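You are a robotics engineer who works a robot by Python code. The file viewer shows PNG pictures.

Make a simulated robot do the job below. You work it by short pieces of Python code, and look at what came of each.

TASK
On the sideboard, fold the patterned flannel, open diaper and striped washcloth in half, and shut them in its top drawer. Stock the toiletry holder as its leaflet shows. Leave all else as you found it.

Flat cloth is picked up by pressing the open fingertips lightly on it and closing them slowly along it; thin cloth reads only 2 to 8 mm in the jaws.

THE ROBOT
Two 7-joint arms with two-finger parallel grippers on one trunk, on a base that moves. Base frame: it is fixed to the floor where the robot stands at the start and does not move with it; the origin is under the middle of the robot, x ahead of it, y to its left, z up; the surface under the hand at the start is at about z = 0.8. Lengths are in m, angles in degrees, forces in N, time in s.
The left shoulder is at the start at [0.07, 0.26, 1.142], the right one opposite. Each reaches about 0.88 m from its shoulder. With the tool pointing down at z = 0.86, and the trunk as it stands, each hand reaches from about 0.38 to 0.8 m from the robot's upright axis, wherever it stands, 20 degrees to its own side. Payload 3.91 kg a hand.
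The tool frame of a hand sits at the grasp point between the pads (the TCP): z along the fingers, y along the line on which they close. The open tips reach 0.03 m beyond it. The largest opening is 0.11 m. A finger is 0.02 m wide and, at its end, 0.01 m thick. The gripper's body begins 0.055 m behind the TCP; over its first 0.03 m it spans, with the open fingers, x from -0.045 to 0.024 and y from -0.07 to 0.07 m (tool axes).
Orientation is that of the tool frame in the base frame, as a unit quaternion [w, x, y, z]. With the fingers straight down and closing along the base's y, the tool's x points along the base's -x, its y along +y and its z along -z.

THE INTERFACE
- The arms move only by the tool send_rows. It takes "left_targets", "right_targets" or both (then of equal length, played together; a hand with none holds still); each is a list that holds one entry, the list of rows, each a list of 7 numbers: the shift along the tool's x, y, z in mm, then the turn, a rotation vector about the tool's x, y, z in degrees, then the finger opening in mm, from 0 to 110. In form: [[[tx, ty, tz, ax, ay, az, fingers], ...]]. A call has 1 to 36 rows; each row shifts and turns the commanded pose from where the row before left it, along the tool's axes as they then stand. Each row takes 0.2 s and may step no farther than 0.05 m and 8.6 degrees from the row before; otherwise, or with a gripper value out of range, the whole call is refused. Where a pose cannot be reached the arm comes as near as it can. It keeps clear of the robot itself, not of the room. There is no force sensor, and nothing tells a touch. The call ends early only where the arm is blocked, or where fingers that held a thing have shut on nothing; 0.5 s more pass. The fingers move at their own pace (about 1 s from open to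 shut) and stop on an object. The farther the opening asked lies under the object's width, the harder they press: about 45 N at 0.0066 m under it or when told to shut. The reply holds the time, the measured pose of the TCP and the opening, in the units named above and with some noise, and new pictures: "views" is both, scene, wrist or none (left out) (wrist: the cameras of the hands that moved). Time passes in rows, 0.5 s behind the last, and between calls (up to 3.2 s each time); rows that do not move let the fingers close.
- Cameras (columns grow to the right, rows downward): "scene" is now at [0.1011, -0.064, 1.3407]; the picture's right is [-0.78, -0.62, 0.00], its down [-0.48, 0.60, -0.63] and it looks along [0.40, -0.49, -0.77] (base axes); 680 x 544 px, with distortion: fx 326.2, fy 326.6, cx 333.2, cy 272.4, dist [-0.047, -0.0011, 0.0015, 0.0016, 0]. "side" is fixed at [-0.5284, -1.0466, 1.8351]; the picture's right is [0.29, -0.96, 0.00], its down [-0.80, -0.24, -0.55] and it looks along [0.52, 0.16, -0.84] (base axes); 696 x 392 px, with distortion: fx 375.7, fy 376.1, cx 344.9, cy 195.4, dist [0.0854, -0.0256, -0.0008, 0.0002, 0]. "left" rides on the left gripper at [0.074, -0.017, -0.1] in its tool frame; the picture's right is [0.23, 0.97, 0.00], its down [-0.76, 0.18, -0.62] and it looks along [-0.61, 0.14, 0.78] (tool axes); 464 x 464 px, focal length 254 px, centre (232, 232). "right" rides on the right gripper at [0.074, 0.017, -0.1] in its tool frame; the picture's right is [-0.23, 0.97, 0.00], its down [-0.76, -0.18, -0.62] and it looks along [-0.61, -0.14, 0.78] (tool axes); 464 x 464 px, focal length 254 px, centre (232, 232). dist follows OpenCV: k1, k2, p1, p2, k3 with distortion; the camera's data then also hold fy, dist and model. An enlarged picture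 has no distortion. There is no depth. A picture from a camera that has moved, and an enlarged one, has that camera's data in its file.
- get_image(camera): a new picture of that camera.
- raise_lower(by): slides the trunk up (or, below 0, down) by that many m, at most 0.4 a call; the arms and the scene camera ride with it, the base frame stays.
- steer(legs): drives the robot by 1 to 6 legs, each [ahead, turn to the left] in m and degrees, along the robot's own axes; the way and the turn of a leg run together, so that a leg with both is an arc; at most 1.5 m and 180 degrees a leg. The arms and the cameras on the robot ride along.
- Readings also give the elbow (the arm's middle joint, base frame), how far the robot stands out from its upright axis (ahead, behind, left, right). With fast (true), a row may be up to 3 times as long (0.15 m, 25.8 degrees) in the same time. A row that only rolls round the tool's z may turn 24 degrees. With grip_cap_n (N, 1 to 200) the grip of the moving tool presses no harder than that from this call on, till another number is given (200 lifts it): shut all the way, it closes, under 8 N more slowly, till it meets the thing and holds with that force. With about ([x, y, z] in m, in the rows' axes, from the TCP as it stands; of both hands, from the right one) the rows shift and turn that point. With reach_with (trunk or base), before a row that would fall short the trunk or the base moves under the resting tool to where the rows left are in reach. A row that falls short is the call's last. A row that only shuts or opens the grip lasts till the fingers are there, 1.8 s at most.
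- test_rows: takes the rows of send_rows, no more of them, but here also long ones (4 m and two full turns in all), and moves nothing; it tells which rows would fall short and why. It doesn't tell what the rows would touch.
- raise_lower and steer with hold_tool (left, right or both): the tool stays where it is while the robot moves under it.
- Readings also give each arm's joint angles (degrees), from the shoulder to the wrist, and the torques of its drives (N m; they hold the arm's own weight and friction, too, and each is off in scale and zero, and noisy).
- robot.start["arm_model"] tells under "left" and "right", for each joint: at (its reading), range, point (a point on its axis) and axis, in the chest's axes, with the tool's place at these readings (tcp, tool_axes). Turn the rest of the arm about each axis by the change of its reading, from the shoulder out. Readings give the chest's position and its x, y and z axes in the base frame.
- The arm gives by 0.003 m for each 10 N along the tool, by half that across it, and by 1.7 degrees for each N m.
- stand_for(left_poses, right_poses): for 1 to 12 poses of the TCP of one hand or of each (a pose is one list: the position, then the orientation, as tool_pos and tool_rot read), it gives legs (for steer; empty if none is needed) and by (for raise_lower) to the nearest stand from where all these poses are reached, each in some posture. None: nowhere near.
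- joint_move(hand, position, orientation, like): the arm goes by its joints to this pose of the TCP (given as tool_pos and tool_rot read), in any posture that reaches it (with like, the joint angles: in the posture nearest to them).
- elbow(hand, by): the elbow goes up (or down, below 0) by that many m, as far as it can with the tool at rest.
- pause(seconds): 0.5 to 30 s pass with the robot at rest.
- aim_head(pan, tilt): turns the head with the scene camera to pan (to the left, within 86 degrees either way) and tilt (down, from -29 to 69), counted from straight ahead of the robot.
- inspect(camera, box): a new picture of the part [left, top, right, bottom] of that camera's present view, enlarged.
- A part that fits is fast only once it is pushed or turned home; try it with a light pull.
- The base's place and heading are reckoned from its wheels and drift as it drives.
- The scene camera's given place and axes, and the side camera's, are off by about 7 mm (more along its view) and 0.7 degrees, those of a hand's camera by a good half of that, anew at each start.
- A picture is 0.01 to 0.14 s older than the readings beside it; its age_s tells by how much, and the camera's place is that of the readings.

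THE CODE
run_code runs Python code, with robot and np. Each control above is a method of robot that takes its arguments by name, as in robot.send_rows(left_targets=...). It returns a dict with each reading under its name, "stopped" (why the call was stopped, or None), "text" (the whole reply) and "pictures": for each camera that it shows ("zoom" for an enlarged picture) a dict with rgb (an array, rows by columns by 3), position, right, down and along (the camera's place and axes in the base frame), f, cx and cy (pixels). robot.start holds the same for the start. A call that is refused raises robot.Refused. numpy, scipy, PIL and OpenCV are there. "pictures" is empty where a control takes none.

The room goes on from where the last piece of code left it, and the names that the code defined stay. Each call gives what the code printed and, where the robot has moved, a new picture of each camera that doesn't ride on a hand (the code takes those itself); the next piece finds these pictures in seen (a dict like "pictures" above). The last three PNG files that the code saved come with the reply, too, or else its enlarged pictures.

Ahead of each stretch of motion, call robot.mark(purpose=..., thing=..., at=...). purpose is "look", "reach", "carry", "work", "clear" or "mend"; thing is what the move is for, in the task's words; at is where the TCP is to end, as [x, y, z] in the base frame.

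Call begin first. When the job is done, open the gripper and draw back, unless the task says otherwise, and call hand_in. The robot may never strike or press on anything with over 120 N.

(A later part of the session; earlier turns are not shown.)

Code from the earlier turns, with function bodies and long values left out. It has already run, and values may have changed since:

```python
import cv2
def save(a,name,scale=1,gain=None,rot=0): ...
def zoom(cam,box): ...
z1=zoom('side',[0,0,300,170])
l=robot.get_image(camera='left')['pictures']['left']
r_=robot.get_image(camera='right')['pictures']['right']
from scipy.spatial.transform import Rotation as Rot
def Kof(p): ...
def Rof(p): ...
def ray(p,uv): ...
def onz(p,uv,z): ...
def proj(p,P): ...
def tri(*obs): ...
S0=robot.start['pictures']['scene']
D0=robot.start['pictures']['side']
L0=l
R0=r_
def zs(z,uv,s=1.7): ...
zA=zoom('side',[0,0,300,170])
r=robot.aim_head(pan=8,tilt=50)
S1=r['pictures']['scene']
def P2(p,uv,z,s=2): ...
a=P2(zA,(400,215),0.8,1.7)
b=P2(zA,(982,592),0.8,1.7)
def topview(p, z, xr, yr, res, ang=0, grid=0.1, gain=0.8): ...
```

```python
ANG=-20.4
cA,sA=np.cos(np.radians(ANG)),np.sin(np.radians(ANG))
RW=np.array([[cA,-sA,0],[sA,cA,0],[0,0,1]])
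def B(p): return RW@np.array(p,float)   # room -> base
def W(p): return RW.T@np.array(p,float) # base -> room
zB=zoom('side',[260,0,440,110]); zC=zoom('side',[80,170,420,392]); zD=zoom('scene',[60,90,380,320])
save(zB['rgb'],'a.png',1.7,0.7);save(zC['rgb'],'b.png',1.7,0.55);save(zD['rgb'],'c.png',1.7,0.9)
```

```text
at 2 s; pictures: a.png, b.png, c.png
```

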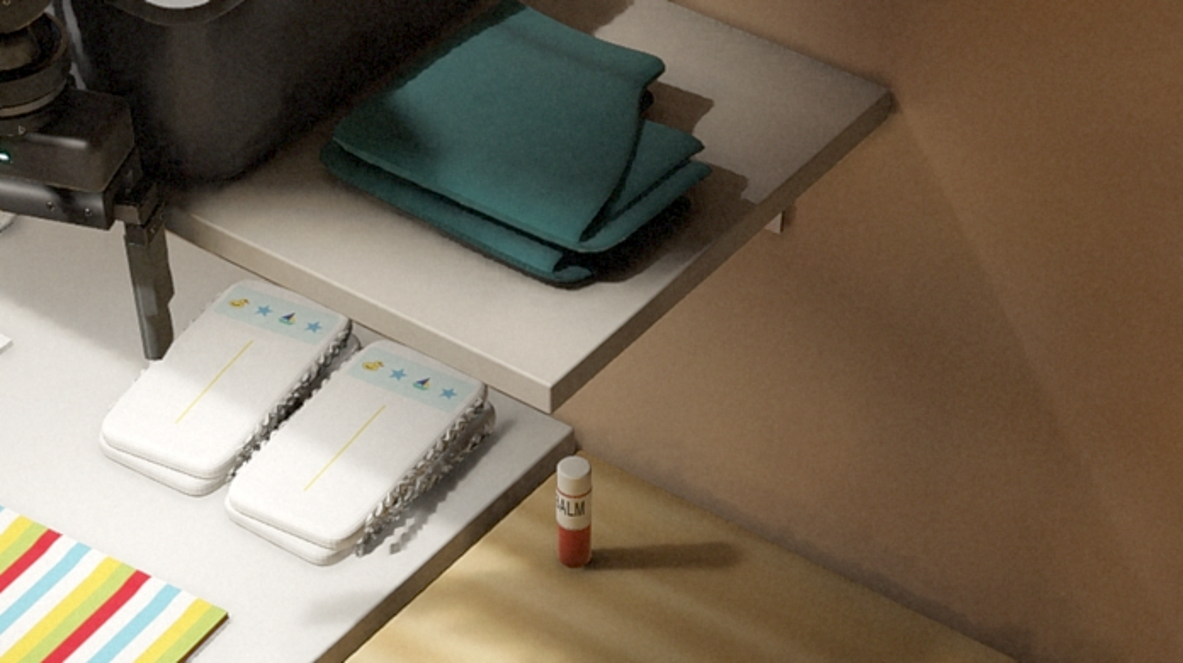

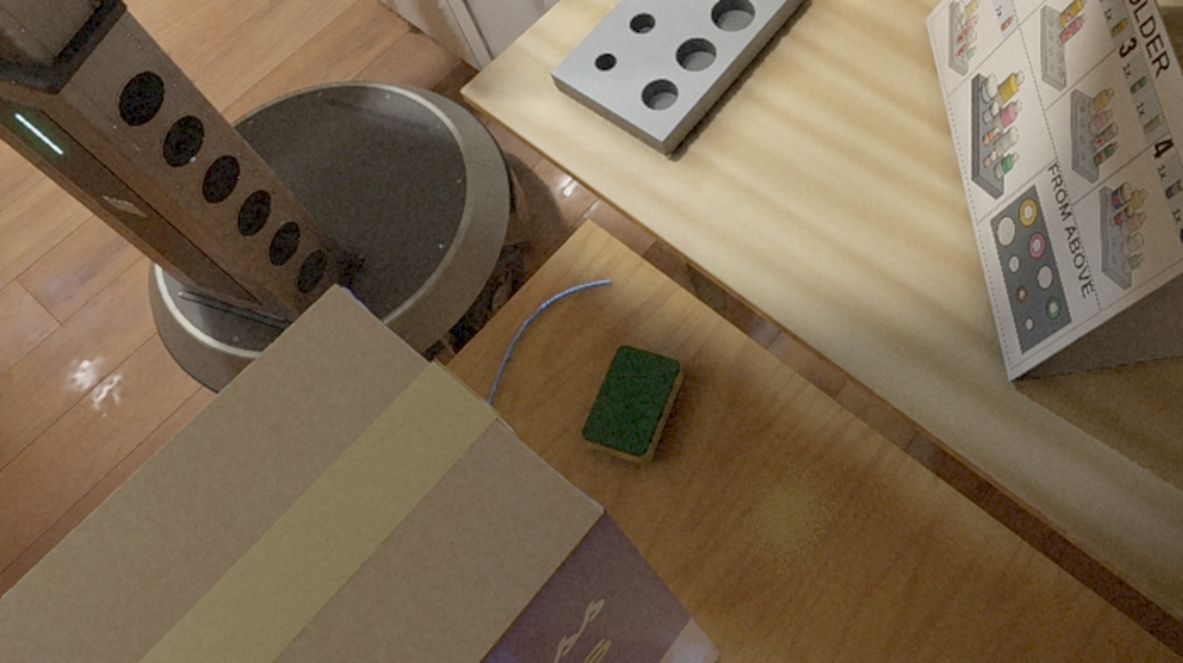

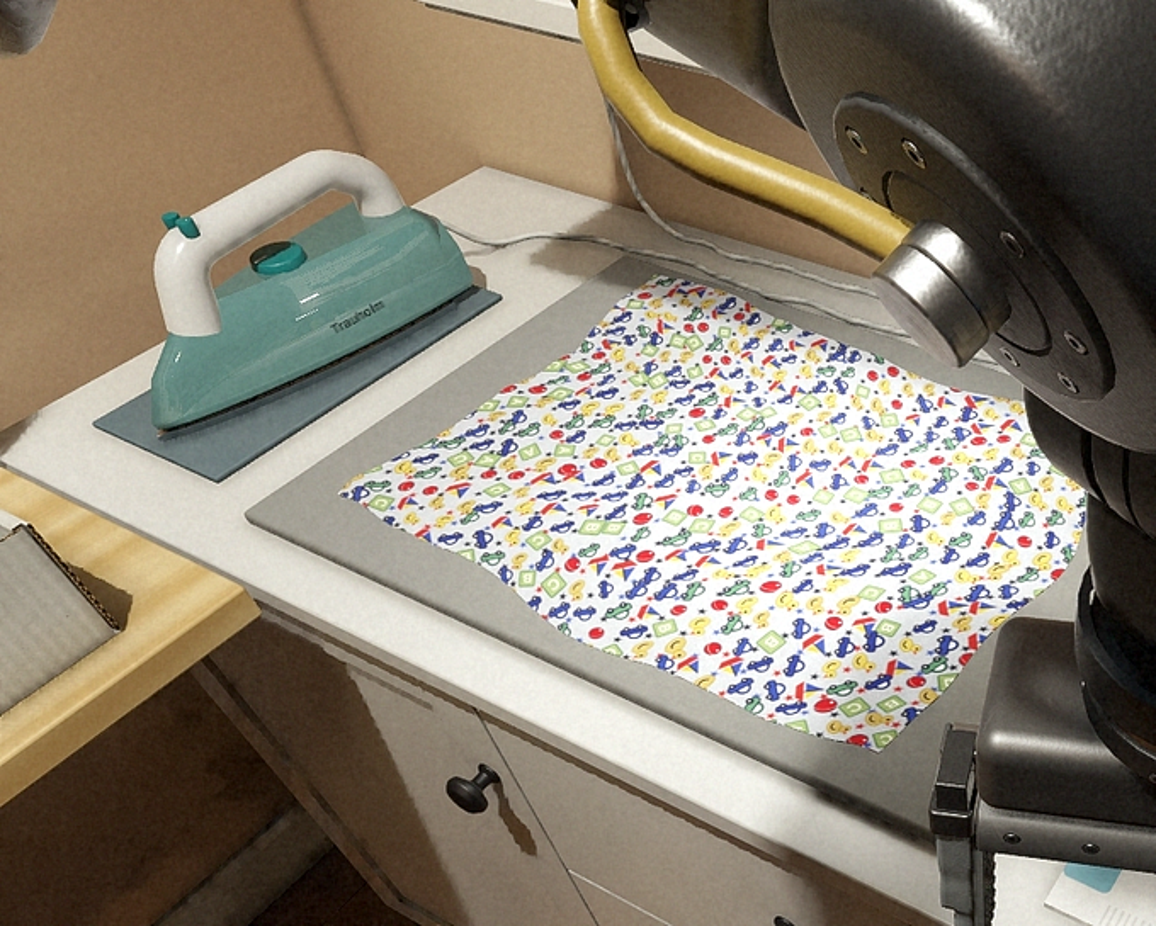

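```python
def T(n,*o):
    X,e=tri(*o); print(n,W(X),e); return W(X)
T('shelf FR top',zs(S0,(908,114),2),zs(zB,(552,386)))
T('shelf FR bot',zs(S0,(908,131),2),zs(zB,(552,412)))
T('balm top',zs(S0,(683,287),2),zs(zB,(574,466)))
T('balm bot',zs(S0,(682,331),2),zs(zB,(574,560)))
T('knob1',zs(S0,(148,1019),2),zs(S1,(533,686),2),zs(L0,(545,330)))
T('knob2',zs(S0,(274,1033),2),zs(S1,(559,761),2),zs(L0,(508,258)),zs(zA,(606,518)))
T('knob3',zs(S0,(351,1039),2),zs(S1,(578,813),2),zs(L0,(485,217)),zs(zA,(674,633)))
T('knobR',zs(S0,(441,859),2),zs(S1,(753,803),2),zs(L0,(357,202)),zs(zA,(680,482)))
T('knobL',zs(S1,(362,593),2),zs(L0,(679,419)))
T('table2 edge',zs(S0,(1335,630),2),zs(zC,(680,363)))
T('wash top',zs(S0,(903,243),2),(D0,(379,114.5)))
print(W(P2(S1,(268,113),1.11)),W(P2(S1,(1359,366),1.11)))
print(W(D0['position']),W(S1['position']))
```

```text
shelf FR top [ 0.6069 -0.5976  1.1229] [0.0077, 0.0077]
shelf FR bot [ 0.6042 -0.5995  1.1091] [0.0066, 0.0066]
balm top [ 0.8008 -0.4653  0.8827] [0.0083, 0.0083]
balm bot [ 0.8009 -0.4669  0.8122] [0.011, 0.011]
knob1 [0.3693 0.3684 0.6461] [0.0056, 0.0034, 0.0035]
knob2 [0.3637 0.3707 0.4019] [0.0126, 0.009, 0.0019, 0.0204]
knob3 [0.365  0.3704 0.1619] [0.0136, 0.0093, 0.0008, 0.0222]
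knobR [0.361  0.0863 0.6504] [0.0112, 0.0035, 0.0036, 0.0178]
knobL [0.367  0.6538 0.6423] [0.0029, 0.0029]
table2 edge [ 0.0517 -0.8012  0.7839] [0.0014, 0.0014]
wash top [ 0.6586 -0.7049  0.9472] [0.0059, 0.0059]
[0.6516 0.8791 1.11  ] [ 0.6443 -0.1771  1.11  ]
[-0.1304 -1.1651  1.8351] [0.1195 0.0564 1.3418]
at 2 s; pictures: none, as the robot has not moved
```

```python
def q2R(q): return Rot.from_quat([q[1],q[2],q[3],q[0]]).as_matrix()
def R2q(R):
    x,y,z,w=Rot.from_matrix(R).as_quat(); return [float(w),float(x),float(y),float(z)]
st=robot.start
def tips(r,h):
    p=np.array(r[h+'_tool_pos']);R=q2R(r[h+'_tool_rot']);w=r[h+'_grip_width']/2
    return np.array([p+R@np.array([x,s*(w+t),0.03]) for s in(-1,1) for t,x in((0,-.01),(0,.01),(.01,.01),(.01,-.01))])
def draw(p,P,s=2,gain=0.6,col=(255,0,0),rad=2,im=None):
    if im is None:
        a=np.clip(255*(np.array(p['rgb'])/255.)**gain,0,255).astype(np.uint8)
        im=cv2.resize(a,None,fx=s,fy=s,interpolation=cv2.INTER_CUBIC)
    for u in proj(p,P):
        if abs(u[0])<5000: cv2.circle(im,(int(round((u[0]+.5)*s-.5)),int(round((u[1]+.5)*s-.5))),rad,col,-1)
    return im
zl=zoom('left',[80,130,400,330]); zr=zoom('right',[80,110,400,310])
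print(zl['rgb'].shape)
save(np.hstack([draw(zl,tips(st,'left'),1.6),draw(zr,tips(st,'right'),1.6)]),'a.png')
allt=np.vstack([tips(st,'left'),tips(st,'right')])
save(draw(zA,allt,2),'b.png'); save(draw(S0,allt,2),'c.png')
```

```text
(464, 464, 3)
at 2 s; pictures: a.png, b.png, c.png
```

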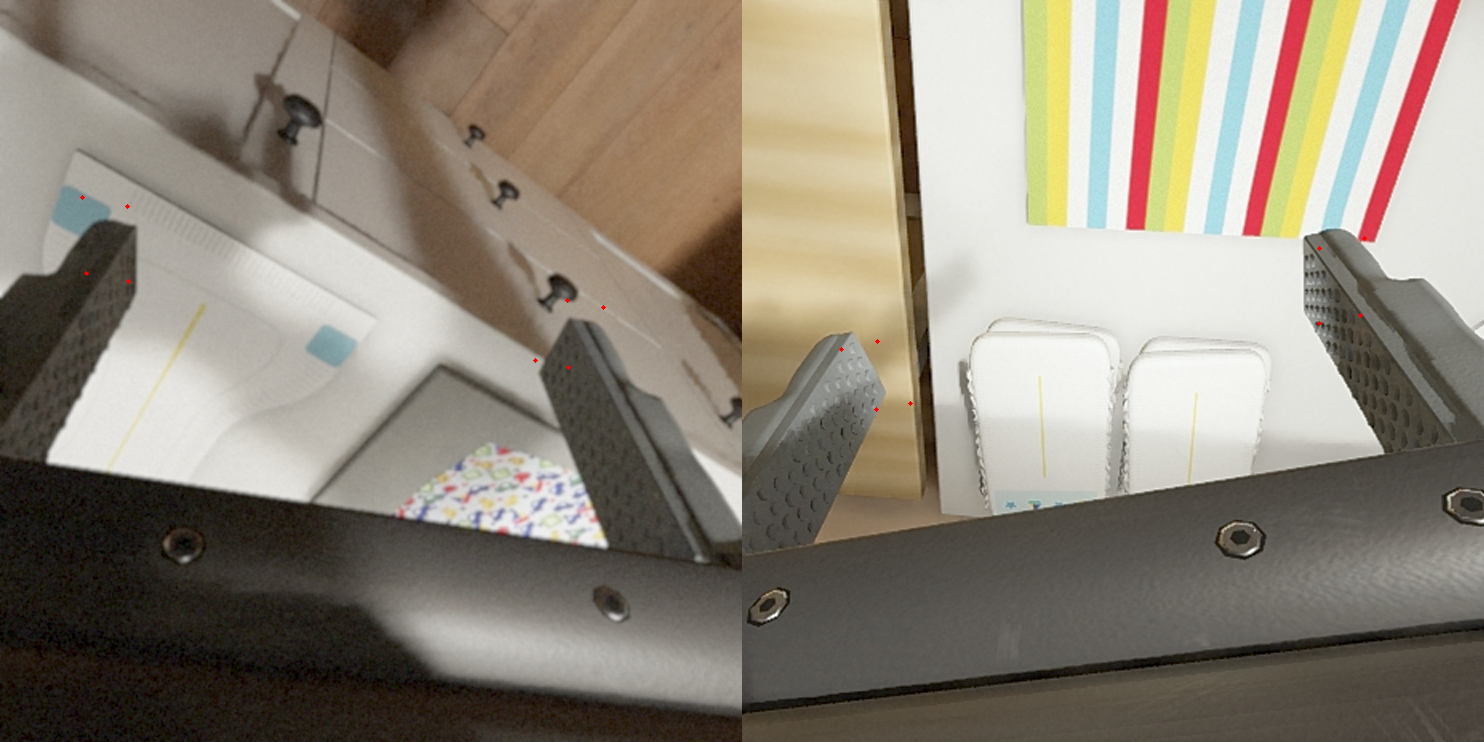

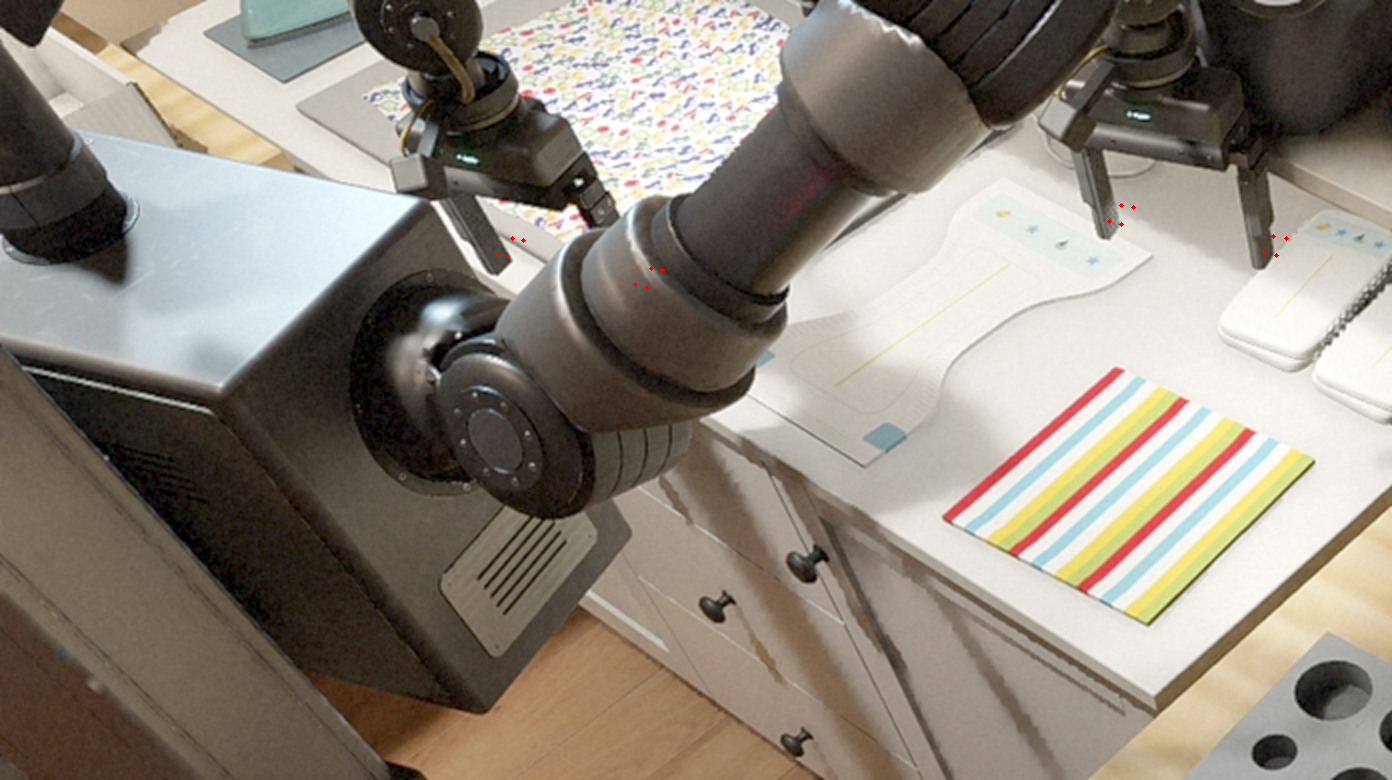

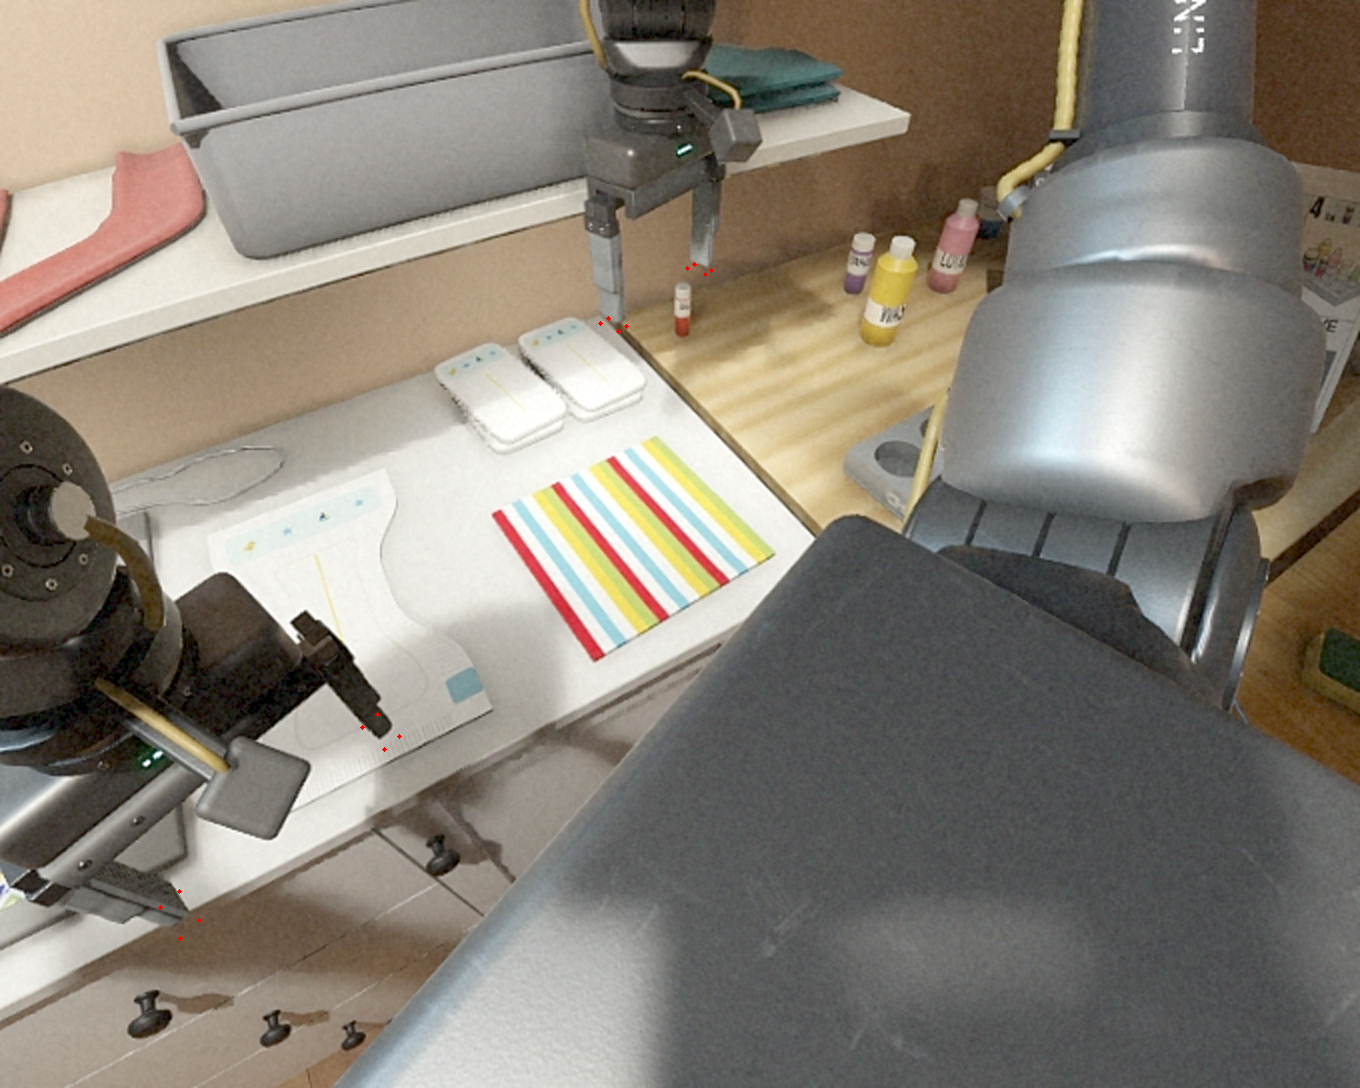

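```python
from scipy.optimize import least_squares
CAL={k:np.zeros(6) for k in('scene','side','left','right')}
DRIFT={0:np.zeros(3)}
def fix(p,cal=None,drift=None):
    cal=CAL if cal is None else cal; drift=DRIFT if drift is None else drift
    e=cal[p['cam']]; R=Rof(p); q=dict(p)
    pos=np.array(p['position'])+R.T@e[3:]
    R=Rot.from_rotvec(e[:3]).as_matrix()@R
    s=p.get('st',0)
    if p['cam']!='side' and s in drift and s!=0:
        d=drift[s]; Z=Rot.from_rotvec([0,0,d[2]]).as_matrix(); pos=Z@pos+np.array([d[0],d[1],0]); R=R@Z.T
    q['position']=pos;q['right'],q['down'],q['along']=R
    return q
def tag(p,cam,s=0): p['cam']=cam;p['st']=s;return p
for p,c in((S0,'scene'),(S1,'scene'),(D0,'side'),(L0,'left'),(R0,'right'),(zA,'side'),(zB,'side'),(zC,'side'),(zD,'scene'),(zl,'left'),(zr,'right')): tag(p,c)
def o(p,x,y,s): return (p,np.array([(x+.5)/s-.5,(y+.5)/s-.5]))
PTS={
'wNL':[o(S0,597,660,2),o(zA,802,440,1.7),o(L0,47,141,1.7),o(S1,1024,816,2)],
'wFL':[o(S0,493,513,2),o(zA,949,311,1.7),o(zr,1374-742,241,1.6),o(L0,34,375,1.7),o(S1,1046,607,2)],
'wFR':[o(S0,656,436,2),o(zB,228,613,1.7),o(zr,1029-742,223,1.6),o(S1,1287,686,2)],
'wNR':[o(S0,775,554,2),o(zA,977,530,1.7),o(S1,1318,926,2)],
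'dNR':[o(S0,493,710,2),o(zA,737,396,1.7),o(zl,78,149,1.6),o(S1,906,756,2)],
'dNL':[o(zl,377,320,1.6),o(S1,696,659,2)],
'dFR':[o(S0,386,469,2),o(zA,979,217,1.7),o(S1,989,492,2)],
'shelf':[o(S0,908,114,2),o(zB,552,386,1.7)],
'balm':[o(S0,683,287,2),o(zB,574,466,1.7)],
'k1':[o(S0,148,1019,2),o(S1,533,686,2),o(zl,559,290,1.6)],
'k2':[o(S0,274,1033,2),o(S1,559,761,2),o(zl,508,192,1.6),o(zA,606,518,1.7)],
'k3':[o(S0,351,1039,2),o(S1,578,813,2),o(zl,476,133,1.6),o(zA,674,633,1.7)],
'kR':[o(S0,441,859,2),o(S1,753,803,2),o(zl,301,112,1.6),o(zA,680,482,1.7)],
'kL':[o(S1,362,593,2),o(L0,679,419,1.7)],
'matNL':[o(zD,245,513,1.7),o(zA,252,91,1.7),o(L0,783,566,1.7)],
'ironpad':[o(zD,218,481,1.7),o(zA,241,68,1.7)],
'flNR':[o(zD,880,752,1.7),o(zl,491,444,1.6)],
'sbFR':[o(S1,1331,519,2),o(zB,574,427,1.7),o(zr,943-742,513,1.6)],
}
# fingertip corners: (picture obs, hand, side sign, x sign, outer?)
TIPS=[(o(zl,136,226,1.6),'left',-1,1,0),(o(zl,136,296,1.6),'left',-1,-1,0),(o(zl,570,319,1.6),'left',1,1,0),(o(zl,541,373,1.6),'left',1,-1,0),
(o(zr,851-742,332,1.6),'right',-1,1,0),(o(zr,885-742,392,1.6),'right',-1,-1,0),(o(zr,1304-742,235,1.6),'right',1,1,0),(o(zr,1304-742,308,1.6),'right',1,-1,0)]
MID=[(o(S0,703,265,2),'right',-1),(o(S0,612,318,2),'right',1),(o(S0,382,731,2),'left',-1),(o(S0,180,915,2),'left',1),(o(zA,1106,235,2),'right',1),(o(zA,1262,265,2),'right',-1),(o(zA,502,270,2),'left',1)]
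def BA(PTS,extra=None,stations=(),verbose=True,groups=()):
    names=list(PTS); X0=np.array([tri(*[(fix(p),uv) for p,uv in PTS[n]])[0] for n in names])
    cams=list(CAL)
    def un(x):
        cal={c:x[6*i:6*i+6] for i,c in enumerate(cams)}; k=24
        dr=dict(DRIFT)
        for s in stations: dr[s]=x[k:k+3]; k+=3
        return cal,dr,x[k:k+2],x[k+2:].reshape(-1,3)
    def res(x,rep=False):
        cal,dr,g,X=un(x); r=[]; cache={}
        def F(p):
            if id(p) not in cache: cache[id(p)]=fix(p,cal,dr)
            return cache[id(p)]
        for n,P in zip(names,X):
            e=[(proj(F(p),P)[0]-uv)/0.6 for p,uv in PTS[n]]
            if rep: print(n,W(P),np.round([np.linalg.norm(a)*.6 for a in e],1))
            r+=e
        for (p,uv),h,sy,sx,_ in TIPS:
            P=np.array(st[h+'_tool_pos'])+q2R(st[h+'_tool_rot'])@np.array([sx*g[0],sy*0.055,g[1]]); r.append((proj(F(p),P)[0]-uv)/1.2)
            if rep: print('tip',r[-1]*1.2)
        for (p,uv),h,sy in MID:
            P=np.array(st[h+'_tool_pos'])+q2R(st[h+'_tool_rot'])@np.array([0,sy*0.059,g[1]]); r.append((proj(F(p),P)[0]-uv)/2)
            if rep: print('mid',r[-1]*2)
        for c in cams:
            k=1 if c in('scene','side') else .55
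            r+=[cal[c][:3]/np.radians(.5*k),cal[c][3:]/(np.array([.005,.005,.008])*k)]
        for s in stations: r.append(dr[s]/np.array([.03,.03,.03]))
        r.append((g-[.009,.029])/.002)
        for gr,sg in groups:
            z=np.array([X[names.index(n),2] for n in gr]); r.append((z-z.mean())/sg)
        if extra: r+=extra(F,dict(zip(names,X)))
        return np.concatenate(r)
    x0=np.concatenate([CAL[c] for c in cams]+[DRIFT.get(s,np.zeros(3)) for s in stations]+[[.009,.029],X0.ravel()])
    sol=least_squares(res,x0,loss='soft_l1',f_scale=1.5,x_scale=.01,max_nfev=30)
    cal,dr,g,X=un(sol.x); CAL.update(cal); DRIFT.update(dr)
    if verbose:
        res(sol.x,True)
    for c in cams: print(c,np.degrees(cal[c][:3]),cal[c][3:]*1000)
    print('finger',g,{s:dr[s] for s in stations}); return dict(zip(names,X))
GR=[(['wNL','wFL','wFR','wNR','dNR','dNL','dFR'],.001),(['k1','kR','kL'],.003)]
XP=BA(PTS,groups=GR)
```

```text
wNL [ 0.4062 -0.1189  0.7992] [1.6 0.5 0.8 0.5]
wFL [ 0.6273 -0.1005  0.8001] [1.3 0.4 0.3 0.9 0.3]
wFR [ 0.6438 -0.3208  0.8012] [0.2 0.2 0.2 0.9]
wNR [ 0.4252 -0.3391  0.8003] [0.8 0.1 0.6]
dNR [ 0.4083 -0.0195  0.7992] [0.3 1.  0.4 0.3]
dNL [0.4065 0.1813 0.8001] [0.4 1. ]
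dFR [ 0.7588 -0.016   0.8005] [0.9 0.4 1.2]
shelf [ 0.6216 -0.5977  1.1165] [0.1 0.1]
balm [ 0.8215 -0.4635  0.8716] [0.6 0.2]
k1 [0.3615 0.365  0.651 ] [0.5 1.6 0.5]
k2 [0.3608 0.3672 0.4103] [0.4 0.5 0.1 0.3]
k3 [0.3605 0.3663 0.1723] [0.6 0.1 0.4 0.1]
kR [0.3606 0.0846 0.654 ] [1.6 0.7 0.7 1.1]
kL [0.3558 0.6405 0.6515] [0.4 0.3]
matNL [0.4114 0.8558 0.7934] [0.5 0.4 0.6]
ironpad [0.4277 0.908  0.793 ] [0.4 0.8]
flNR [0.4381 0.3071 0.8204] [0.4 0.5]
sbFR [ 0.9262 -0.3857  0.798 ] [0.5 0.1 0.4]
tip [0.8714 0.3421]
tip [ 0.366  -1.0145]
tip [-0.6136 -0.329 ]
tip [-1.6042  0.2017]
tip [ 0.4111 -0.1683]
tip [ 0.1427 -0.4216]
tip [-0.171  -0.1158]
tip [0.364  0.6737]
mid [ 0.1023 -2.6328]
mid [ 2.0049 -1.7557]
mid [-4.0964 -3.0119]
mid [-3.4818 -6.1686]
mid [ 1.6403 -2.3203]
mid [-1.3138 -2.3516]
mid [-1.2641 -2.6826]
scene [0.5605 0.5678 0.5202] [ 4.3524 -0.5826  4.3845]
side [-0.2606 -0.3382 -0.3092] [ 1.7149 -1.0146 -9.8753]
left [ 0.1555 -0.333   0.2034] [-2.4176 -3.6711 -2.8354]
right [0.3683 0.3085 0.1469] [5.9817 1.8833 3.4199]
finger [0.0094 0.029 ] {}
at 2 s; pictures: none, as the robot has not moved
```

```python
ANG=-20.1
cA,sA=np.cos(np.radians(ANG)),np.sin(np.radians(ANG))
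RW=np.array([[cA,-sA,0],[sA,cA,0],[0,0,1]])
AM=robot.start['arm_model']
def rod(a,t):
    K=np.array([[0,-a[2],a[1]],[a[2],0,-a[0]],[-a[1],a[0],0]]); return np.eye(3)+np.sin(t)*K+(1-np.cos(t))*K@K
ARM={}
for h in('left','right'):
    m=AM[h]; ax=np.array(m['axis']);ax/=np.linalg.norm(ax,axis=1)[:,None]
    ARM[h]=dict(at=np.array(m['at']),ax=ax,pt=np.array(m['point']),tcp=np.array(m['tcp']),R=np.array(m['tool_axes']).T,rng=np.array(m['range']))
def fk(h,q):
    m=ARM[h];R=np.eye(3);t=np.zeros(3);P=[];A=[]
    for i in range(7):
        P.append(R@m['pt'][i]+t);A.append(R@m['ax'][i])
        Ri=rod(m['ax'][i],np.radians(q[i]-m['at'][i])); t=t+R@(m['pt'][i]-Ri@m['pt'][i]); R=R@Ri
    return R@m['tcp']+t,R@m['R'],np.array(P),np.array(A)
for h in ARM:
    p,R,P,A=fk(h,np.zeros(7)); print(h,p,'\n',R,'\n',np.hstack([P,A]))
# column and chest extents from the side picture
for z in (0.2,0.25,):print('base',[onz(fix(zC),np.array(uv)/1.7,z) for uv in((345,268),(293,312),(505,230),(150,275),(350,82))])
zE=zoom('side',[0,0,260,300]); tag(zE,'side')
Pts=[[x,y,z] for x in(-.1,0,.1) for y in(-.1,-.15) for z in(0.85,1.0,1.2)]
im=draw(fix(zE),Pts,2); im=draw(fix(zE),[[x,-.05,z] for x in(-.1,-.2) for z in(0.2,0.4,0.6,0.8)],2,im=im,col=(0,255,0),rad=3)
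save(im,'a.png')
```

```text
left [ 0.0698  0.2602 -0.8781] 
 [[-1.     -0.      0.0002]
 [-0.      1.     -0.0003]
 [-0.0002 -0.0003 -1.    ]] 
 [[ 0.0698  0.1881  0.      0.     -1.      0.0002]
 [ 0.0698  0.2604 -0.      1.      0.      0.    ]
 [ 0.0698  0.2604 -0.1136 -0.0001  0.0002  1.    ]
 [ 0.1008  0.2605 -0.3785  0.     -1.      0.0002]
 [ 0.0698  0.2604 -0.6106  1.     -0.      0.0001]
 [ 0.0697  0.2603 -0.6881 -0.0001 -1.      0.0003]
 [ 0.0698  0.2603 -0.7431 -0.0002  0.0003  1.    ]]
right [ 0.07   -0.2602 -0.878 ] 
 [[-1.     -0.0001  0.0002]
 [-0.0001  1.     -0.0003]
 [-0.0002 -0.0003 -1.    ]] 
 [[ 0.0698 -0.1875  0.0001  0.     -1.      0.0002]
 [ 0.0698 -0.2599  0.0001 -1.      0.     -0.0002]
 [ 0.0698 -0.26   -0.1134  0.0002 -0.0003 -1.    ]
 [ 0.1009 -0.26   -0.3783  0.0001 -1.      0.0003]
 [ 0.0699 -0.2601 -0.6104 -1.     -0.0001 -0.0002]
 [ 0.0699 -0.2601 -0.688   0.0002 -1.      0.0003]
 [ 0.0699 -0.2602 -0.743   0.0002 -0.0003 -1.    ]]
base [array([-0.0603, -0.0674,  0.2   ]), array([-0.1467, -0.0299,  0.2   ]), array([ 0.0695, -0.2755,  0.2   ]), array([-0.1567,  0.2146,  0.2   ]), array([0.2477, 0.1059, 0.2   ])]
base [array([-0.0747, -0.0973,  0.25  ]), array([-0.1584, -0.0609,  0.25  ]), array([ 0.0512, -0.299 ,  0.25  ]), array([-0.1681,  0.1761,  0.25  ]), array([0.2239, 0.0707, 0.25  ])]
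at 2 s; pictures: a.png
```

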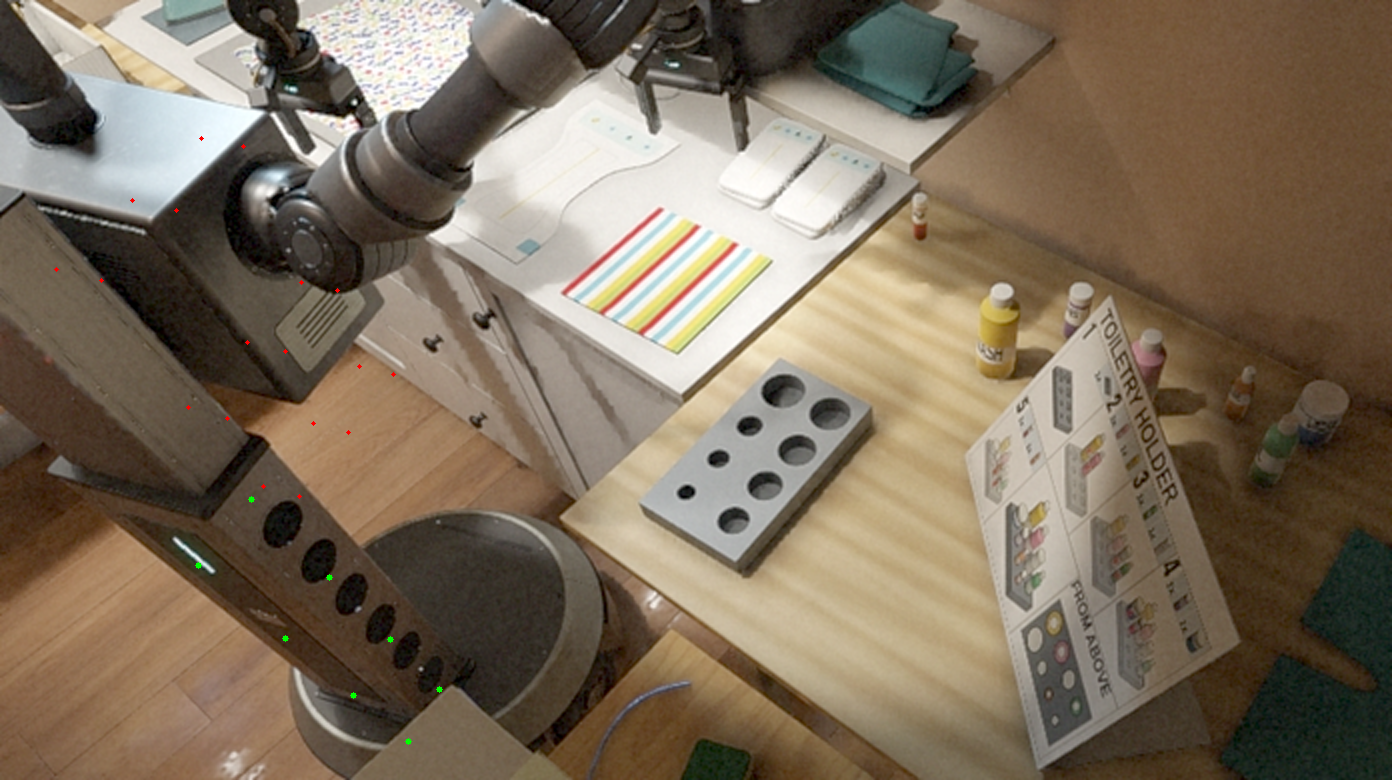

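```python
def Rz(d): return rod(np.array([0,0,1.]),np.radians(d))
def Rx(d): return rod(np.array([1.,0,0]),np.radians(d))
def Ry(d): return rod(np.array([0,1.,0]),np.radians(d))
def ori(yaw,tilt,roll=0):
    # room frame. fingers lean by tilt from straight down towards heading yaw; roll 0 = camera on top / outward
    return Rz(yaw)@Ry(-tilt)@np.diag([1.,-1,-1])@Rz(roll)
OBS={'side':([.372,-.39,0],[.93,1.12,.8]),'shelf':([.615,-.605,1.09],[.94,.89,1.35]),'iron':([.44,.915,.8],[.8,1.06,.96]),
'ltab':([-.6,.75,.72],[.37,1.4,.81]),'lbox':([-.2,.82,.8],[.35,1.3,.95]),'wall':([.935,-3,0],[1.2,3,3]),'tab':([.13,-1.65,.72],[.93,-.4,.79]),'tab2':([-.6,-1.8,.7],[.115,-.61,.79]),'box':([-.6,-1.0,.78],[-.09,-.62,1.12])}
def spheres(h,q,w=.04):
    p,R,P,A=fk(h,q);S=[]
    for a,b,r,n in((P[1],P[3],.065,5),(P[3],P[4],.057,4),(P[4],P[5],.052,2),(P[5],p-R[:,2]*.11,.045,3)):
        for t in np.linspace(0,1,n):S.append([*(a+(b-a)*t),r])
    for y in(-.05,0,.05):
        S.append([*(p+R@np.array([-.012,y,-.085])),.036])
    S.append([*(p+R@np.array([.08,-.017 if h=='left' else .017,-.105])),.028])
    for s in(-1,1):S.append([*(p+R@np.array([0,s*(w/2+.012),-.035])),.016])
    return np.array(S)
def boxd(S,lo,hi):
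    d=np.maximum(np.array(lo)-S[:,:3],S[:,:3]-np.array(hi)); return np.linalg.norm(np.maximum(d,0),axis=1)+np.minimum(d.max(1),0)-S[:,3]
def toroom(S,stand):
    S=S.copy();S[:,:3]=S[:,:3]@Rz(stand[2]).T+np.array([stand[0],stand[1],stand[3]]);return S
def clear(h,q,stand,w=.04,obs=None):
    S=spheres(h,q,w); d={'chest':boxd(S[3:],[-.04,-.165,-.27],[.175,.165,.1]).min(),'head':boxd(S[3:],[-.05,-.1,.1],[.14,.1,.28]).min()}
    S=toroom(S,stand)
    for n,(lo,hi) in (obs or OBS).items(): d[n]=boxd(S,lo,hi).min()
    return d,S
def ik(h,p,R,q0,stand,it=60,lim=6):
    Rb=Rz(stand[2]);p=Rb.T@(np.array(p)-np.array([stand[0],stand[1],stand[3]]));R=Rb.T@R
    rng=ARM[h]['rng'];lo=rng[:,0]+lim;hi=rng[:,1]-lim;q=np.clip(np.array(q0,float),lo,hi)
    for i in range(it):
        pc,Rc,P,A=fk(h,q);e=np.concatenate([p-pc,.25*Rot.from_matrix(R@Rc.T).as_rotvec()])
        if np.linalg.norm(e)<2e-4:break
        J=np.vstack([np.cross(A,pc-P).T,.25*A.T]);free=np.ones(7)
        for k in range(2):
            Jf=J*free;dq=Jf.T@np.linalg.solve(Jf@Jf.T+4e-4*np.eye(6),e)
            b=((q<=lo)&(dq<0))|((q>=hi)&(dq>0))
            if not b.any():break
            free[b]=0
        dq=np.degrees(dq);dq*=min(1,20/max(abs(dq).max(),1e-9));q=np.clip(q+dq,lo,hi)
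    return q,np.linalg.norm(e)
rs=np.random.default_rng(0)
def sols(h,p,R,stand,n=14):
    out=[];rng=ARM[h]['rng']
    for k in range(n):
        q0=np.array([rs.uniform(-30,100),rs.uniform(0,100),rs.uniform(-70,70),rs.uniform(40,120),0,0,rs.uniform(-100,100)])
        q,e=ik(h,p,R,q0,stand,40)
        if e<1e-3 and all(abs(q-x).max()>8 for x in out):out.append(q)
    return out
def track(h,path,q,stand,obs=None,w=.04):
    Q=[];worst=(9,'');Ss=[]
    for p,R in path:
        q,e=ik(h,p,R,q,stand,25)
        if e>1.5e-3:return None
        d,S=clear(h,q,stand,w,obs);n=min(d,key=d.get);worst=min(worst,(d[n],n));Q.append(q);Ss.append(S)
    return np.array(Q),worst,Ss
def margin(h,Q): rng=ARM[h]['rng'];return min((Q-rng[:,0]).min(),(rng[:,1]-Q).min())
def tcp_for(c,R):
    # TCP so that the lowest edge of the fingertips is at c
    lowx=.0094*np.sign(-R[2,0]) if abs(R[2,0])>.02 else 0
    return np.array(c)-R@np.array([lowx,0,.029])
def foldpath(far,n=9,yf=(-5,-25),yn=90,tn=(10,45)):
    out=[]
    for s in np.linspace(0,1,n):
        v=.785+(.335-.785)*s;z=.81+.12*np.sin(np.pi*s)**.7 if 0<s<1 else .81
        R=ori(yf[0]+(yf[1]-yf[0])*s,58+22*np.sin(np.pi*s)) if far else ori(yn,tn[0]+(tn[1]-tn[0])*s)
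        out.append((tcp_for([.815 if far else .485,v,z],R),R))
    return out
import time
t0=time.time()
for stand in([.04,.42,-10,1.14],[.04,.42,-10,1.05],[.04,.42,0,1.05],[.04,.42,0,1.14],[.04,.36,0,1.05],[.04,.42,-20,1.05]):
    res={}
    for h,far in(('left',1),('right',0)):
        path=foldpath(far);res[h]=[x for x in(track(h,path,q,stand) for q in sols(h,*path[0],stand)) if x]
    best=None
    for a in res['left']:
        for b in res['right']:
            dd=min((np.linalg.norm(A[:,None,:3]-B_[None,:,:3],axis=2)-A[:,None,3]-B_[None,:,3]).min() for A,B_ in zip(a[2],b[2]))
            sc=min(a[1][0]+.01*(a[1][1]=='side'),b[1][0]+.01*(b[1][1]=='side'),dd)
            if best is None or sc>best[0]:best=(sc,dd,a,b)
    print(stand,{h:len(v) for h,v in res.items()})
    if best:print('  ',round(best[0],3),round(best[1],3),best[2][1],best[3][1],margin('left',best[2][0]),margin('right',best[3][0]),'\n',best[2][0][[0,4,8]].round(),'\n',best[3][0][[0,4,8]].round())
print(time.time()-t0)
```

```text
[0.04, 0.42, -10, 1.14] {'left': 7, 'right': 0}
[0.04, 0.42, -10, 1.05] {'left': 4, 'right': 0}
[0.04, 0.42, 0, 1.05] {'left': 4, 'right': 0}
[0.04, 0.42, 0, 1.14] {'left': 6, 'right': 0}
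[0.04, 0.36, 0, 1.05] {'left': 8, 'right': 0}
[0.04, 0.42, -20, 1.05] {'left': 5, 'right': 0}
1.2109830379486084
at 2 s; pictures: none, as the robot has not moved
```

```python
def fp(u,y0,y1,t0_,t1,tm=0,n=7,v0=.785,v1=.335,hh=.12):
    out=[]
    for s in np.linspace(0,1,n):
        z=.81+(hh*np.sin(np.pi*s)**.7 if 0<s<1 else 0)
        R=ori(y0+(y1-y0)*s,t0_+(t1-t0_)*s+tm*np.sin(np.pi*s)); out.append((tcp_for([u,v0+(v1-v0)*s,z],R),R))
    return out
def pair(stand,pl,pr,obs=None,n=8):
    res={}
    for h,path in(('right',pr),('left',pl)):
        res[h]=[x for x in(track(h,path,q,stand,obs) for q in sols(h,*path[0],stand,n)) if x]
        if not res[h]:return None
    best=None
    for a in res['left']:
        for b in res['right']:
            dd=min((np.linalg.norm(A[:,None,:3]-B_[None,:,:3],axis=2)-A[:,None,3]-B_[None,:,3]).min() for A,B_ in zip(a[2],b[2]))
            sc=min(a[1][0],b[1][0],dd)
            if best is None or sc>best[0]:best=(sc,dd,a,b)
    return best
OB2=dict(OBS);OB2['side']=([.372,-.39,0],[.93,1.12,.77])
out=[];t0=time.time()
while time.time()-t0<50:
    stand=[.045,rs.uniform(.33,.45),rs.uniform(-5,45),rs.uniform(1.0,1.2)]
    if rs.random()<.5:
        par=('A',rs.uniform(-15,15),rs.uniform(-45,0),rs.uniform(45,95),rs.uniform(60,100),rs.uniform(15,55),rs.uniform(30,60))
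        pl=fp(.81,par[1],par[2],58,58,22);pr=fp(.49,*par[3:])
    else:
        par=('B',rs.uniform(10,50),rs.uniform(-10,30),rs.uniform(-90,0),rs.uniform(-90,-20),rs.uniform(10,50),rs.uniform(10,60))
        pr=fp(.81,par[1],par[2],62,58,20);pl=fp(.49,*par[3:])
    b=pair(stand,pl,pr,OB2,5)
    if b:out.append((b[0],b[1],np.round(stand,2),par[0],np.round(par[1:]),b[2][1],b[3][1],round(margin('left',b[2][0])),round(margin('right',b[3][0]))))
out.sort(key=lambda x:-x[0]);print(len(out))
for x in out[:20]:print(round(x[0],3),round(x[1],3),*x[2:])
```

```text
48
0.021 0.107 [ 0.04  0.38 27.56  1.05] B [ 40.  28. -16. -86.  20.  43.] (np.float64(0.03445267560589297), 'iron') (np.float64(0.020794674250963954), 'shelf') 6 18
0.021 0.071 [ 0.04  0.36 29.73  1.12] B [ 32.  11.  -8. -45.  13.  38.] (np.float64(0.04063689404889196), 'iron') (np.float64(0.020660441273506105), 'shelf') 6 9
0.021 0.095 [ 0.04  0.34 35.01  1.12] B [ 50.  23. -70. -84.  24.  44.] (np.float64(0.026061013169321405), 'iron') (np.float64(0.02054807152000018), 'shelf') 7 25
0.015 0.063 [ 0.04  0.38 30.2   1.14] B [ 48.  -9. -19. -26.  13.  59.] (np.float64(0.03409786772334877), 'chest') (np.float64(0.014825931985754937), 'shelf') 6 6
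0.013 0.029 [ 0.04  0.39 31.3   1.08] B [ 45.  -5. -59. -71.  24.  48.] (np.float64(0.01349325897413596), 'lbox') (np.float64(0.01895298887755764), 'side') 6 6
0.011 0.071 [ 0.04  0.38 31.42  1.12] B [ 24.  26. -88. -67.  27.  55.] (np.float64(0.010866327920001397), 'iron') (np.float64(0.016423935509680784), 'shelf') 8 17
0.011 0.103 [ 0.04  0.4  22.83  1.07] B [ 48.  22. -29. -78.  30.  47.] (np.float64(0.010779695054691174), 'lbox') (np.float64(0.020601409709291942), 'shelf') 13 17
0.009 0.069 [ 0.04  0.39 25.89  1.12] B [ 50.   3. -43. -85.  10.  57.] (np.float64(0.009289904568236265), 'lbox') (np.float64(0.020673750924854264), 'shelf') 17 17
0.006 0.023 [ 0.04  0.41 29.04  1.02] B [ 17.  14. -60. -80.  12.  49.] (np.float64(0.0063229630896756844), 'lbox') (np.float64(0.006551552387652197), 'shelf') 6 7
0.006 0.141 [ 0.04  0.37 34.07  1.  ] B [ 39.  26. -31. -31.  36.  59.] (np.float64(0.005522116948290641), 'lbox') (np.float64(0.012293869889083257), 'shelf') 6 26
-0.003 0.024 [0.04 0.44 8.85 1.11] A [  6. -28.  58.  98.  48.  60.] (np.float64(-0.0031671334330774376), 'iron') (np.float64(0.04560721058547245), 'ltab') 6 6
-0.005 0.049 [ 0.04  0.42 17.51  1.03] B [ 47.  -9. -50. -49.  26.  54.] (np.float64(0.007530381165438527), 'lbox') (np.float64(-0.004653388059421004), 'side') 6 6
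-0.006 0.077 [ 0.04  0.42 22.35  1.12] B [ 34.   8. -14. -76.  17.  51.] (np.float64(-0.0015347307432474477), 'lbox') (np.float64(-0.005553842269617915), 'side') 6 11
-0.007 0.096 [ 0.04  0.41 29.94  1.13] B [ 23.  19. -36. -40.  40.  53.] (np.float64(-0.007342174779484678), 'lbox') (np.float64(0.02068852997720774), 'shelf') 12 6
-0.012 0.047 [ 0.04  0.43 29.41  1.18] B [ 40.  -3. -34. -38.  41.  51.] (np.float64(-0.011537112223371553), 'lbox') (np.float64(0.020611096824871635), 'shelf') 9 6
-0.012 0.051 [ 0.04  0.35 34.2   1.04] B [ 23.  -7. -11. -68.  27.  49.] (np.float64(0.013705012541275152), 'lbox') (np.float64(-0.012370803951516296), 'shelf') 6 6
-0.016 0.083 [ 0.04  0.36 35.89  1.15] B [ 29.  14. -88. -61.  35.  44.] (np.float64(-0.016206347871098863), 'iron') (np.float64(0.02068360249236625), 'shelf') 6 20
-0.018 0.015 [ 0.04  0.36 16.56  1.04] A [ -9. -44.  69.  90.  48.  39.] (np.float64(-0.018073251001769937), 'lbox') (np.float64(-0.007534832940437934), 'shelf') 6 6
-0.024 0.11 [ 0.04  0.34 30.7   1.07] B [ 45.  23. -59. -55.  43.  43.] (np.float64(-0.023616100250711623), 'iron') (np.float64(0.020678709974702805), 'shelf') 16 19
-0.024 0.075 [ 0.04  0.44 22.22  1.15] B [ 36. -10. -14. -30.  43.  50.] (np.float64(-0.02433513095059844), 'lbox') (np.float64(-0.02025093128941092), 'shelf') 6 18
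at 2 s; pictures: none, as the robot has not moved
```

```python
def Wp(p,uv,z,s=1): return W(onz(fix(p),((uv[0]+.5)/s-.5,(uv[1]+.5)/s-.5),z))
for n,uv in(('NL',(337,494)),('NR',(880,752)),('FL',(660,275))):print(n,Wp(zD,uv,.808,1.7))
print('ltab corner',Wp(zD,(243,586),.8,1.7),Wp(zD,(243,586),.85,1.7))
print('box',T('boxcorner',(fix(zD),np.array((27,525))/1.7),(fix(zA),np.array((112,71))/1.7)),T('boxbot',(fix(zD),np.array((120,630))/1.7),(fix(zA),np.array((165,125))/1.7)))
print('iron',T('irontip',(fix(zD),np.array((162,430))/1.7),(fix(zA),np.array((210,36))/1.7)))
OB2['lbox']=([-.2,.83,.8],[.34,1.3,.92])
out=[];t0=time.time()
while time.time()-t0<55:
    stand=[.04,rs.uniform(.37,.44),rs.uniform(18,36),1.14]
    par=('B',rs.uniform(35,50),rs.uniform(5,40),rs.uniform(-55,-30),rs.uniform(-90,-40),rs.uniform(10,30),rs.uniform(25,50))
    pr=fp(.81,par[1],par[2],60,60,22,v0=.775,v1=.345);pl=fp(.495,*par[3:],v0=.775,v1=.345)
    b=pair(stand,pl,pr,OB2,5)
    if b:out.append((min(b[0],.025)+.001*min(margin('left',b[2][0]),margin('right',b[3][0]),20),b[1],np.round(stand,2),par[0],np.round(par[1:]),b[2][1],b[3][1],round(margin('left',b[2][0])),round(margin('right',b[3][0])),b))
out.sort(key=lambda x:-x[0]);print(len(out))
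for x in out[:12]:print(round(x[0],3),round(x[1],3),*x[2:-1])
for x in out[:3]:print(x[-1][2][0][[0,3,6]].round(),'\n',x[-1][3][0][[0,3,6]].round())
```

```text
NL [0.4558 0.7916 0.808 ]
NR [0.4467 0.3107 0.808 ]
FL [0.8131 0.7838 0.808 ]
ltab corner [0.361  0.7798 0.8   ] [0.339  0.7124 0.85  ]
boxcorner [0.2888 0.8008 0.9007] [0.0007, 0.0007]
boxbot [0.2712 0.6939 0.8851] [0.0049, 0.0049]
box [0.2888 0.8008 0.9007] [0.2712 0.6939 0.8851]
irontip [0.4457 0.9833 0.802 ] [0.0011, 0.0011]
iron [0.4457 0.9833 0.802 ]
290
0.043 0.125 [ 0.04  0.4  26.92  1.14] B [ 42.  32. -41. -73.  28.  50.] (np.float64(0.029652069409448013), 'iron') (np.float64(0.024817641056972286), 'shelf') 18 18
0.041 0.072 [ 0.04  0.43 20.67  1.14] B [ 48.  12. -43. -83.  22.  49.] (np.float64(0.03657039213500494), 'iron') (np.float64(0.024814779796295008), 'shelf') 16 17
0.04 0.074 [ 0.04  0.38 29.15  1.14] B [ 44.  13. -35. -79.  23.  47.] (np.float64(0.036125649653354776), 'iron') (np.float64(0.024810973417730888), 'shelf') 15 21
0.038 0.063 [ 0.04  0.4  27.19  1.14] B [ 38.  28. -49. -61.  11.  49.] (np.float64(0.04812001472111796), 'lbox') (np.float64(0.024802200826886025), 'shelf') 14 18
0.038 0.066 [ 0.04  0.42 21.76  1.14] B [ 47.  10. -46. -57.  21.  40.] (np.float64(0.03777437494488759), 'iron') (np.float64(0.024815624150455153), 'shelf') 14 13
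0.038 0.117 [ 0.04  0.37 27.79  1.14] B [ 48.  36. -48. -82.  20.  49.] (np.float64(0.040120955306722585), 'iron') (np.float64(0.02480553129783927), 'shelf') 16 13
0.038 0.062 [ 0.04  0.44 24.54  1.14] B [ 46.   8. -31. -86.  22.  49.] (np.float64(0.038203524683576164), 'iron') (np.float64(0.02481427312014708), 'shelf') 13 25
0.037 0.095 [ 0.04  0.4  27.54  1.14] B [ 46.  15. -33. -52.  16.  47.] (np.float64(0.04359129259164533), 'iron') (np.float64(0.02481472168381951), 'shelf') 12 22
0.037 0.086 [ 0.04  0.37 32.43  1.14] B [ 50.  16. -47. -73.  16.  47.] (np.float64(0.04478907470746122), 'iron') (np.float64(0.024815087523195858), 'shelf') 12 27
0.036 0.073 [ 0.04  0.39 29.01  1.14] B [ 37.  32. -41. -56.  15.  43.] (np.float64(0.0453240440290266), 'iron') (np.float64(0.024771410701954346), 'shelf') 11 20
0.036 0.113 [ 0.04  0.43 21.18  1.14] B [ 49.  28. -33. -66.  29.  43.] (np.float64(0.030661797084482058), 'iron') (np.float64(0.024790508595484952), 'shelf') 11 17
0.036 0.074 [ 0.04  0.39 26.13  1.14] B [ 36.  15. -52. -62.  30.  40.] (np.float64(0.023943654525753123), 'iron') (np.float64(0.024717437019549784), 'shelf') 14 12
[[  79.   34.  -85.   96.  -62.   -5. -100.]
 [  86.   17.  -77.  109.  -63.   -5.  -85.]
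 [  67.   -5.  -87.   90.  -44.  -11. -111.]] 
 [[  60.   -5.  -47.   35.   -7.  -29. -137.]
 [  41.   30.  -45.   96.    7.  -41. -136.]
 [  29.   54.  -36.  101.  -22.  -38. -108.]]
[[ 100.   32. -119.  106.  -43.   -1.  -82.]
 [ 106.   17. -106.  113.  -39.    2.  -75.]
 [  84.   -7. -110.   88.  -22.    3.  -99.]] 
 [[  70.   -6.  -79.   29.  -15.  -13. -106.]
 [  64.   33.  -86.   94.   22.  -48. -114.]
 [  54.   51.  -74.  101.  -11.  -56.  -88.]]
[[  92.   28. -105.   93.  -53.    1.  -89.]
 [  98.   15.  -94.  106.  -51.    3.  -83.]
 [  79.   -8. -101.   85.  -35.    4. -108.]] 
 [[  66.   -2.  -66.   33.  -12.  -24. -115.]
 [  59.   35.  -79.   96.   30.  -54. -124.]
 [  41.   54.  -58.  105.   -8.  -63.  -94.]]
at 2 s; pictures: none, as the robot has not moved
```

```python
from scipy.spatial.transform import Slerp
def standof(r):
    x,y,hd=r['robot x, y, heading'];c=W(r['chest position']);return [c[0],c[1],hd-ANG,c[2]]
ST0=standof(st);STF=[.04,.40,26,1.14]
def rel(stand,p,R):
    Rb=Rz(stand[2]);return Rb@np.array(p)+np.array([stand[0],stand[1],0]),Rb@R
def lerp(a,b,n):
    sl=Slerp([0,1],Rot.from_matrix([a[1],b[1]]));return [(np.array(a[0])+(np.array(b[0])-np.array(a[0]))*s,sl(s).as_matrix()) for s in np.linspace(0,1,n)]
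pr=fp(.795,45,28,60,60,22,v0=.76,v1=.345);pl=fp(.49,-42,-70,24,48,v0=.76,v1=.345)
rdyR=rel(STF,[.45,-.10,1.02],ori(25,65));rdyL=rel(STF,[.42,.17,1.05],ori(-66,25))
qgR,e=ik('right',*pr[0],[60,-5,-50,35,-7,-29,-130],STF);qgL,e2=ik('left',*pl[0],[85,33,-95,98,-56,-3,-95],STF);print(qgR,e,qgL,e2)
a=track('right',lerp(pr[0],rdyR,12),qgR,STF,OB2);b=track('left',lerp(pl[0],rdyL,12),qgL,STF,OB2)
qrR=a[0][-1];qrL=b[0][-1];print(qrR,a[1],qrL,b[1])
for h,q in(('right',qrR),('left',qrL)):
    print(h,'elbow',fk(h,q)[2][3])
    q0=np.array(st[h+'_joint angles'])
    for s in np.linspace(0,1,11):
        qq=q0+(q-q0)*s;d,S=clear(h,qq,ST0,.11,OB2);n=min(d,key=d.get);print('  ',round(s,1),fk(h,qq)[0],n,round(d[n],3),round(d['shelf'],3))
    for s in([0,0,40],[0,0,60],[0,0,84],[.04,.4,84],[.04,.4,60],[.04,.4,40]):
        d,S=clear(h,q,s+[1.14],.06,OB2);print(s,{k:round(v,3) for k,v in d.items() if v<.12})
```

```text
[  58.0317   -0.3354  -51.0643   45.8248  -11.3751  -32.3647 -131.5327] 0.00019450115083233856 [ 86.3386  31.6021 -95.7003  98.552  -58.8917  -3.3892 -92.7741] 5.753421657607108e-06
Traceback (most recent call last):
  File "code16", line 14, in <module>
    qrR=a[0][-1];qrL=b[0][-1];print(qrR,a[1],qrL,b[1])
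        ~^^^
TypeError: 'NoneType' object is not subscriptable
at 2 s; pictures: none, as the robot has not moved
```

```python
rdyR=rel(STF,[.46,-.08,0.98],ori(20,40));rdyL=rel(STF,[.42,.17,1.03],ori(-66,25))
a=track('right',lerp(pr[0],rdyR,12),qgR,STF,OB2);b=track('left',lerp(pl[0],rdyL,12),qgL,STF,OB2)
qrR=a[0][-1];qrL=b[0][-1];print(qrR,a[1],qrL,b[1])
for h,q in(('right',qrR),('left',qrL)):
    print(h,'elbow',fk(h,q)[2][3])
    q0=np.array(st[h+'_joint angles'])
    for s in np.linspace(0,1,11):
        qq=q0+(q-q0)*s;d,S=clear(h,qq,ST0,.11,OB2);n=min(d,key=d.get);print('  ',round(s,1),fk(h,qq)[0],n,round(d[n],3),round(d['shelf'],3))
    for s in([0,0,40],[0,0,60],[0,0,84],[.04,.4,84],[.04,.4,60],[.04,.4,40]):
        d,S=clear(h,q,s+[1.14],.06,OB2);print(s,{k:round(float(v),3) for k,v in d.items() if v<.12})
```

```text
Traceback (most recent call last):
  File "code17", line 4, in <module>
    qrR=a[0][-1];qrL=b[0][-1];print(qrR,a[1],qrL,b[1])
        ~^^^
TypeError: 'NoneType' object is not subscriptable
at 2 s; pictures: none, as the robot has not moved
```

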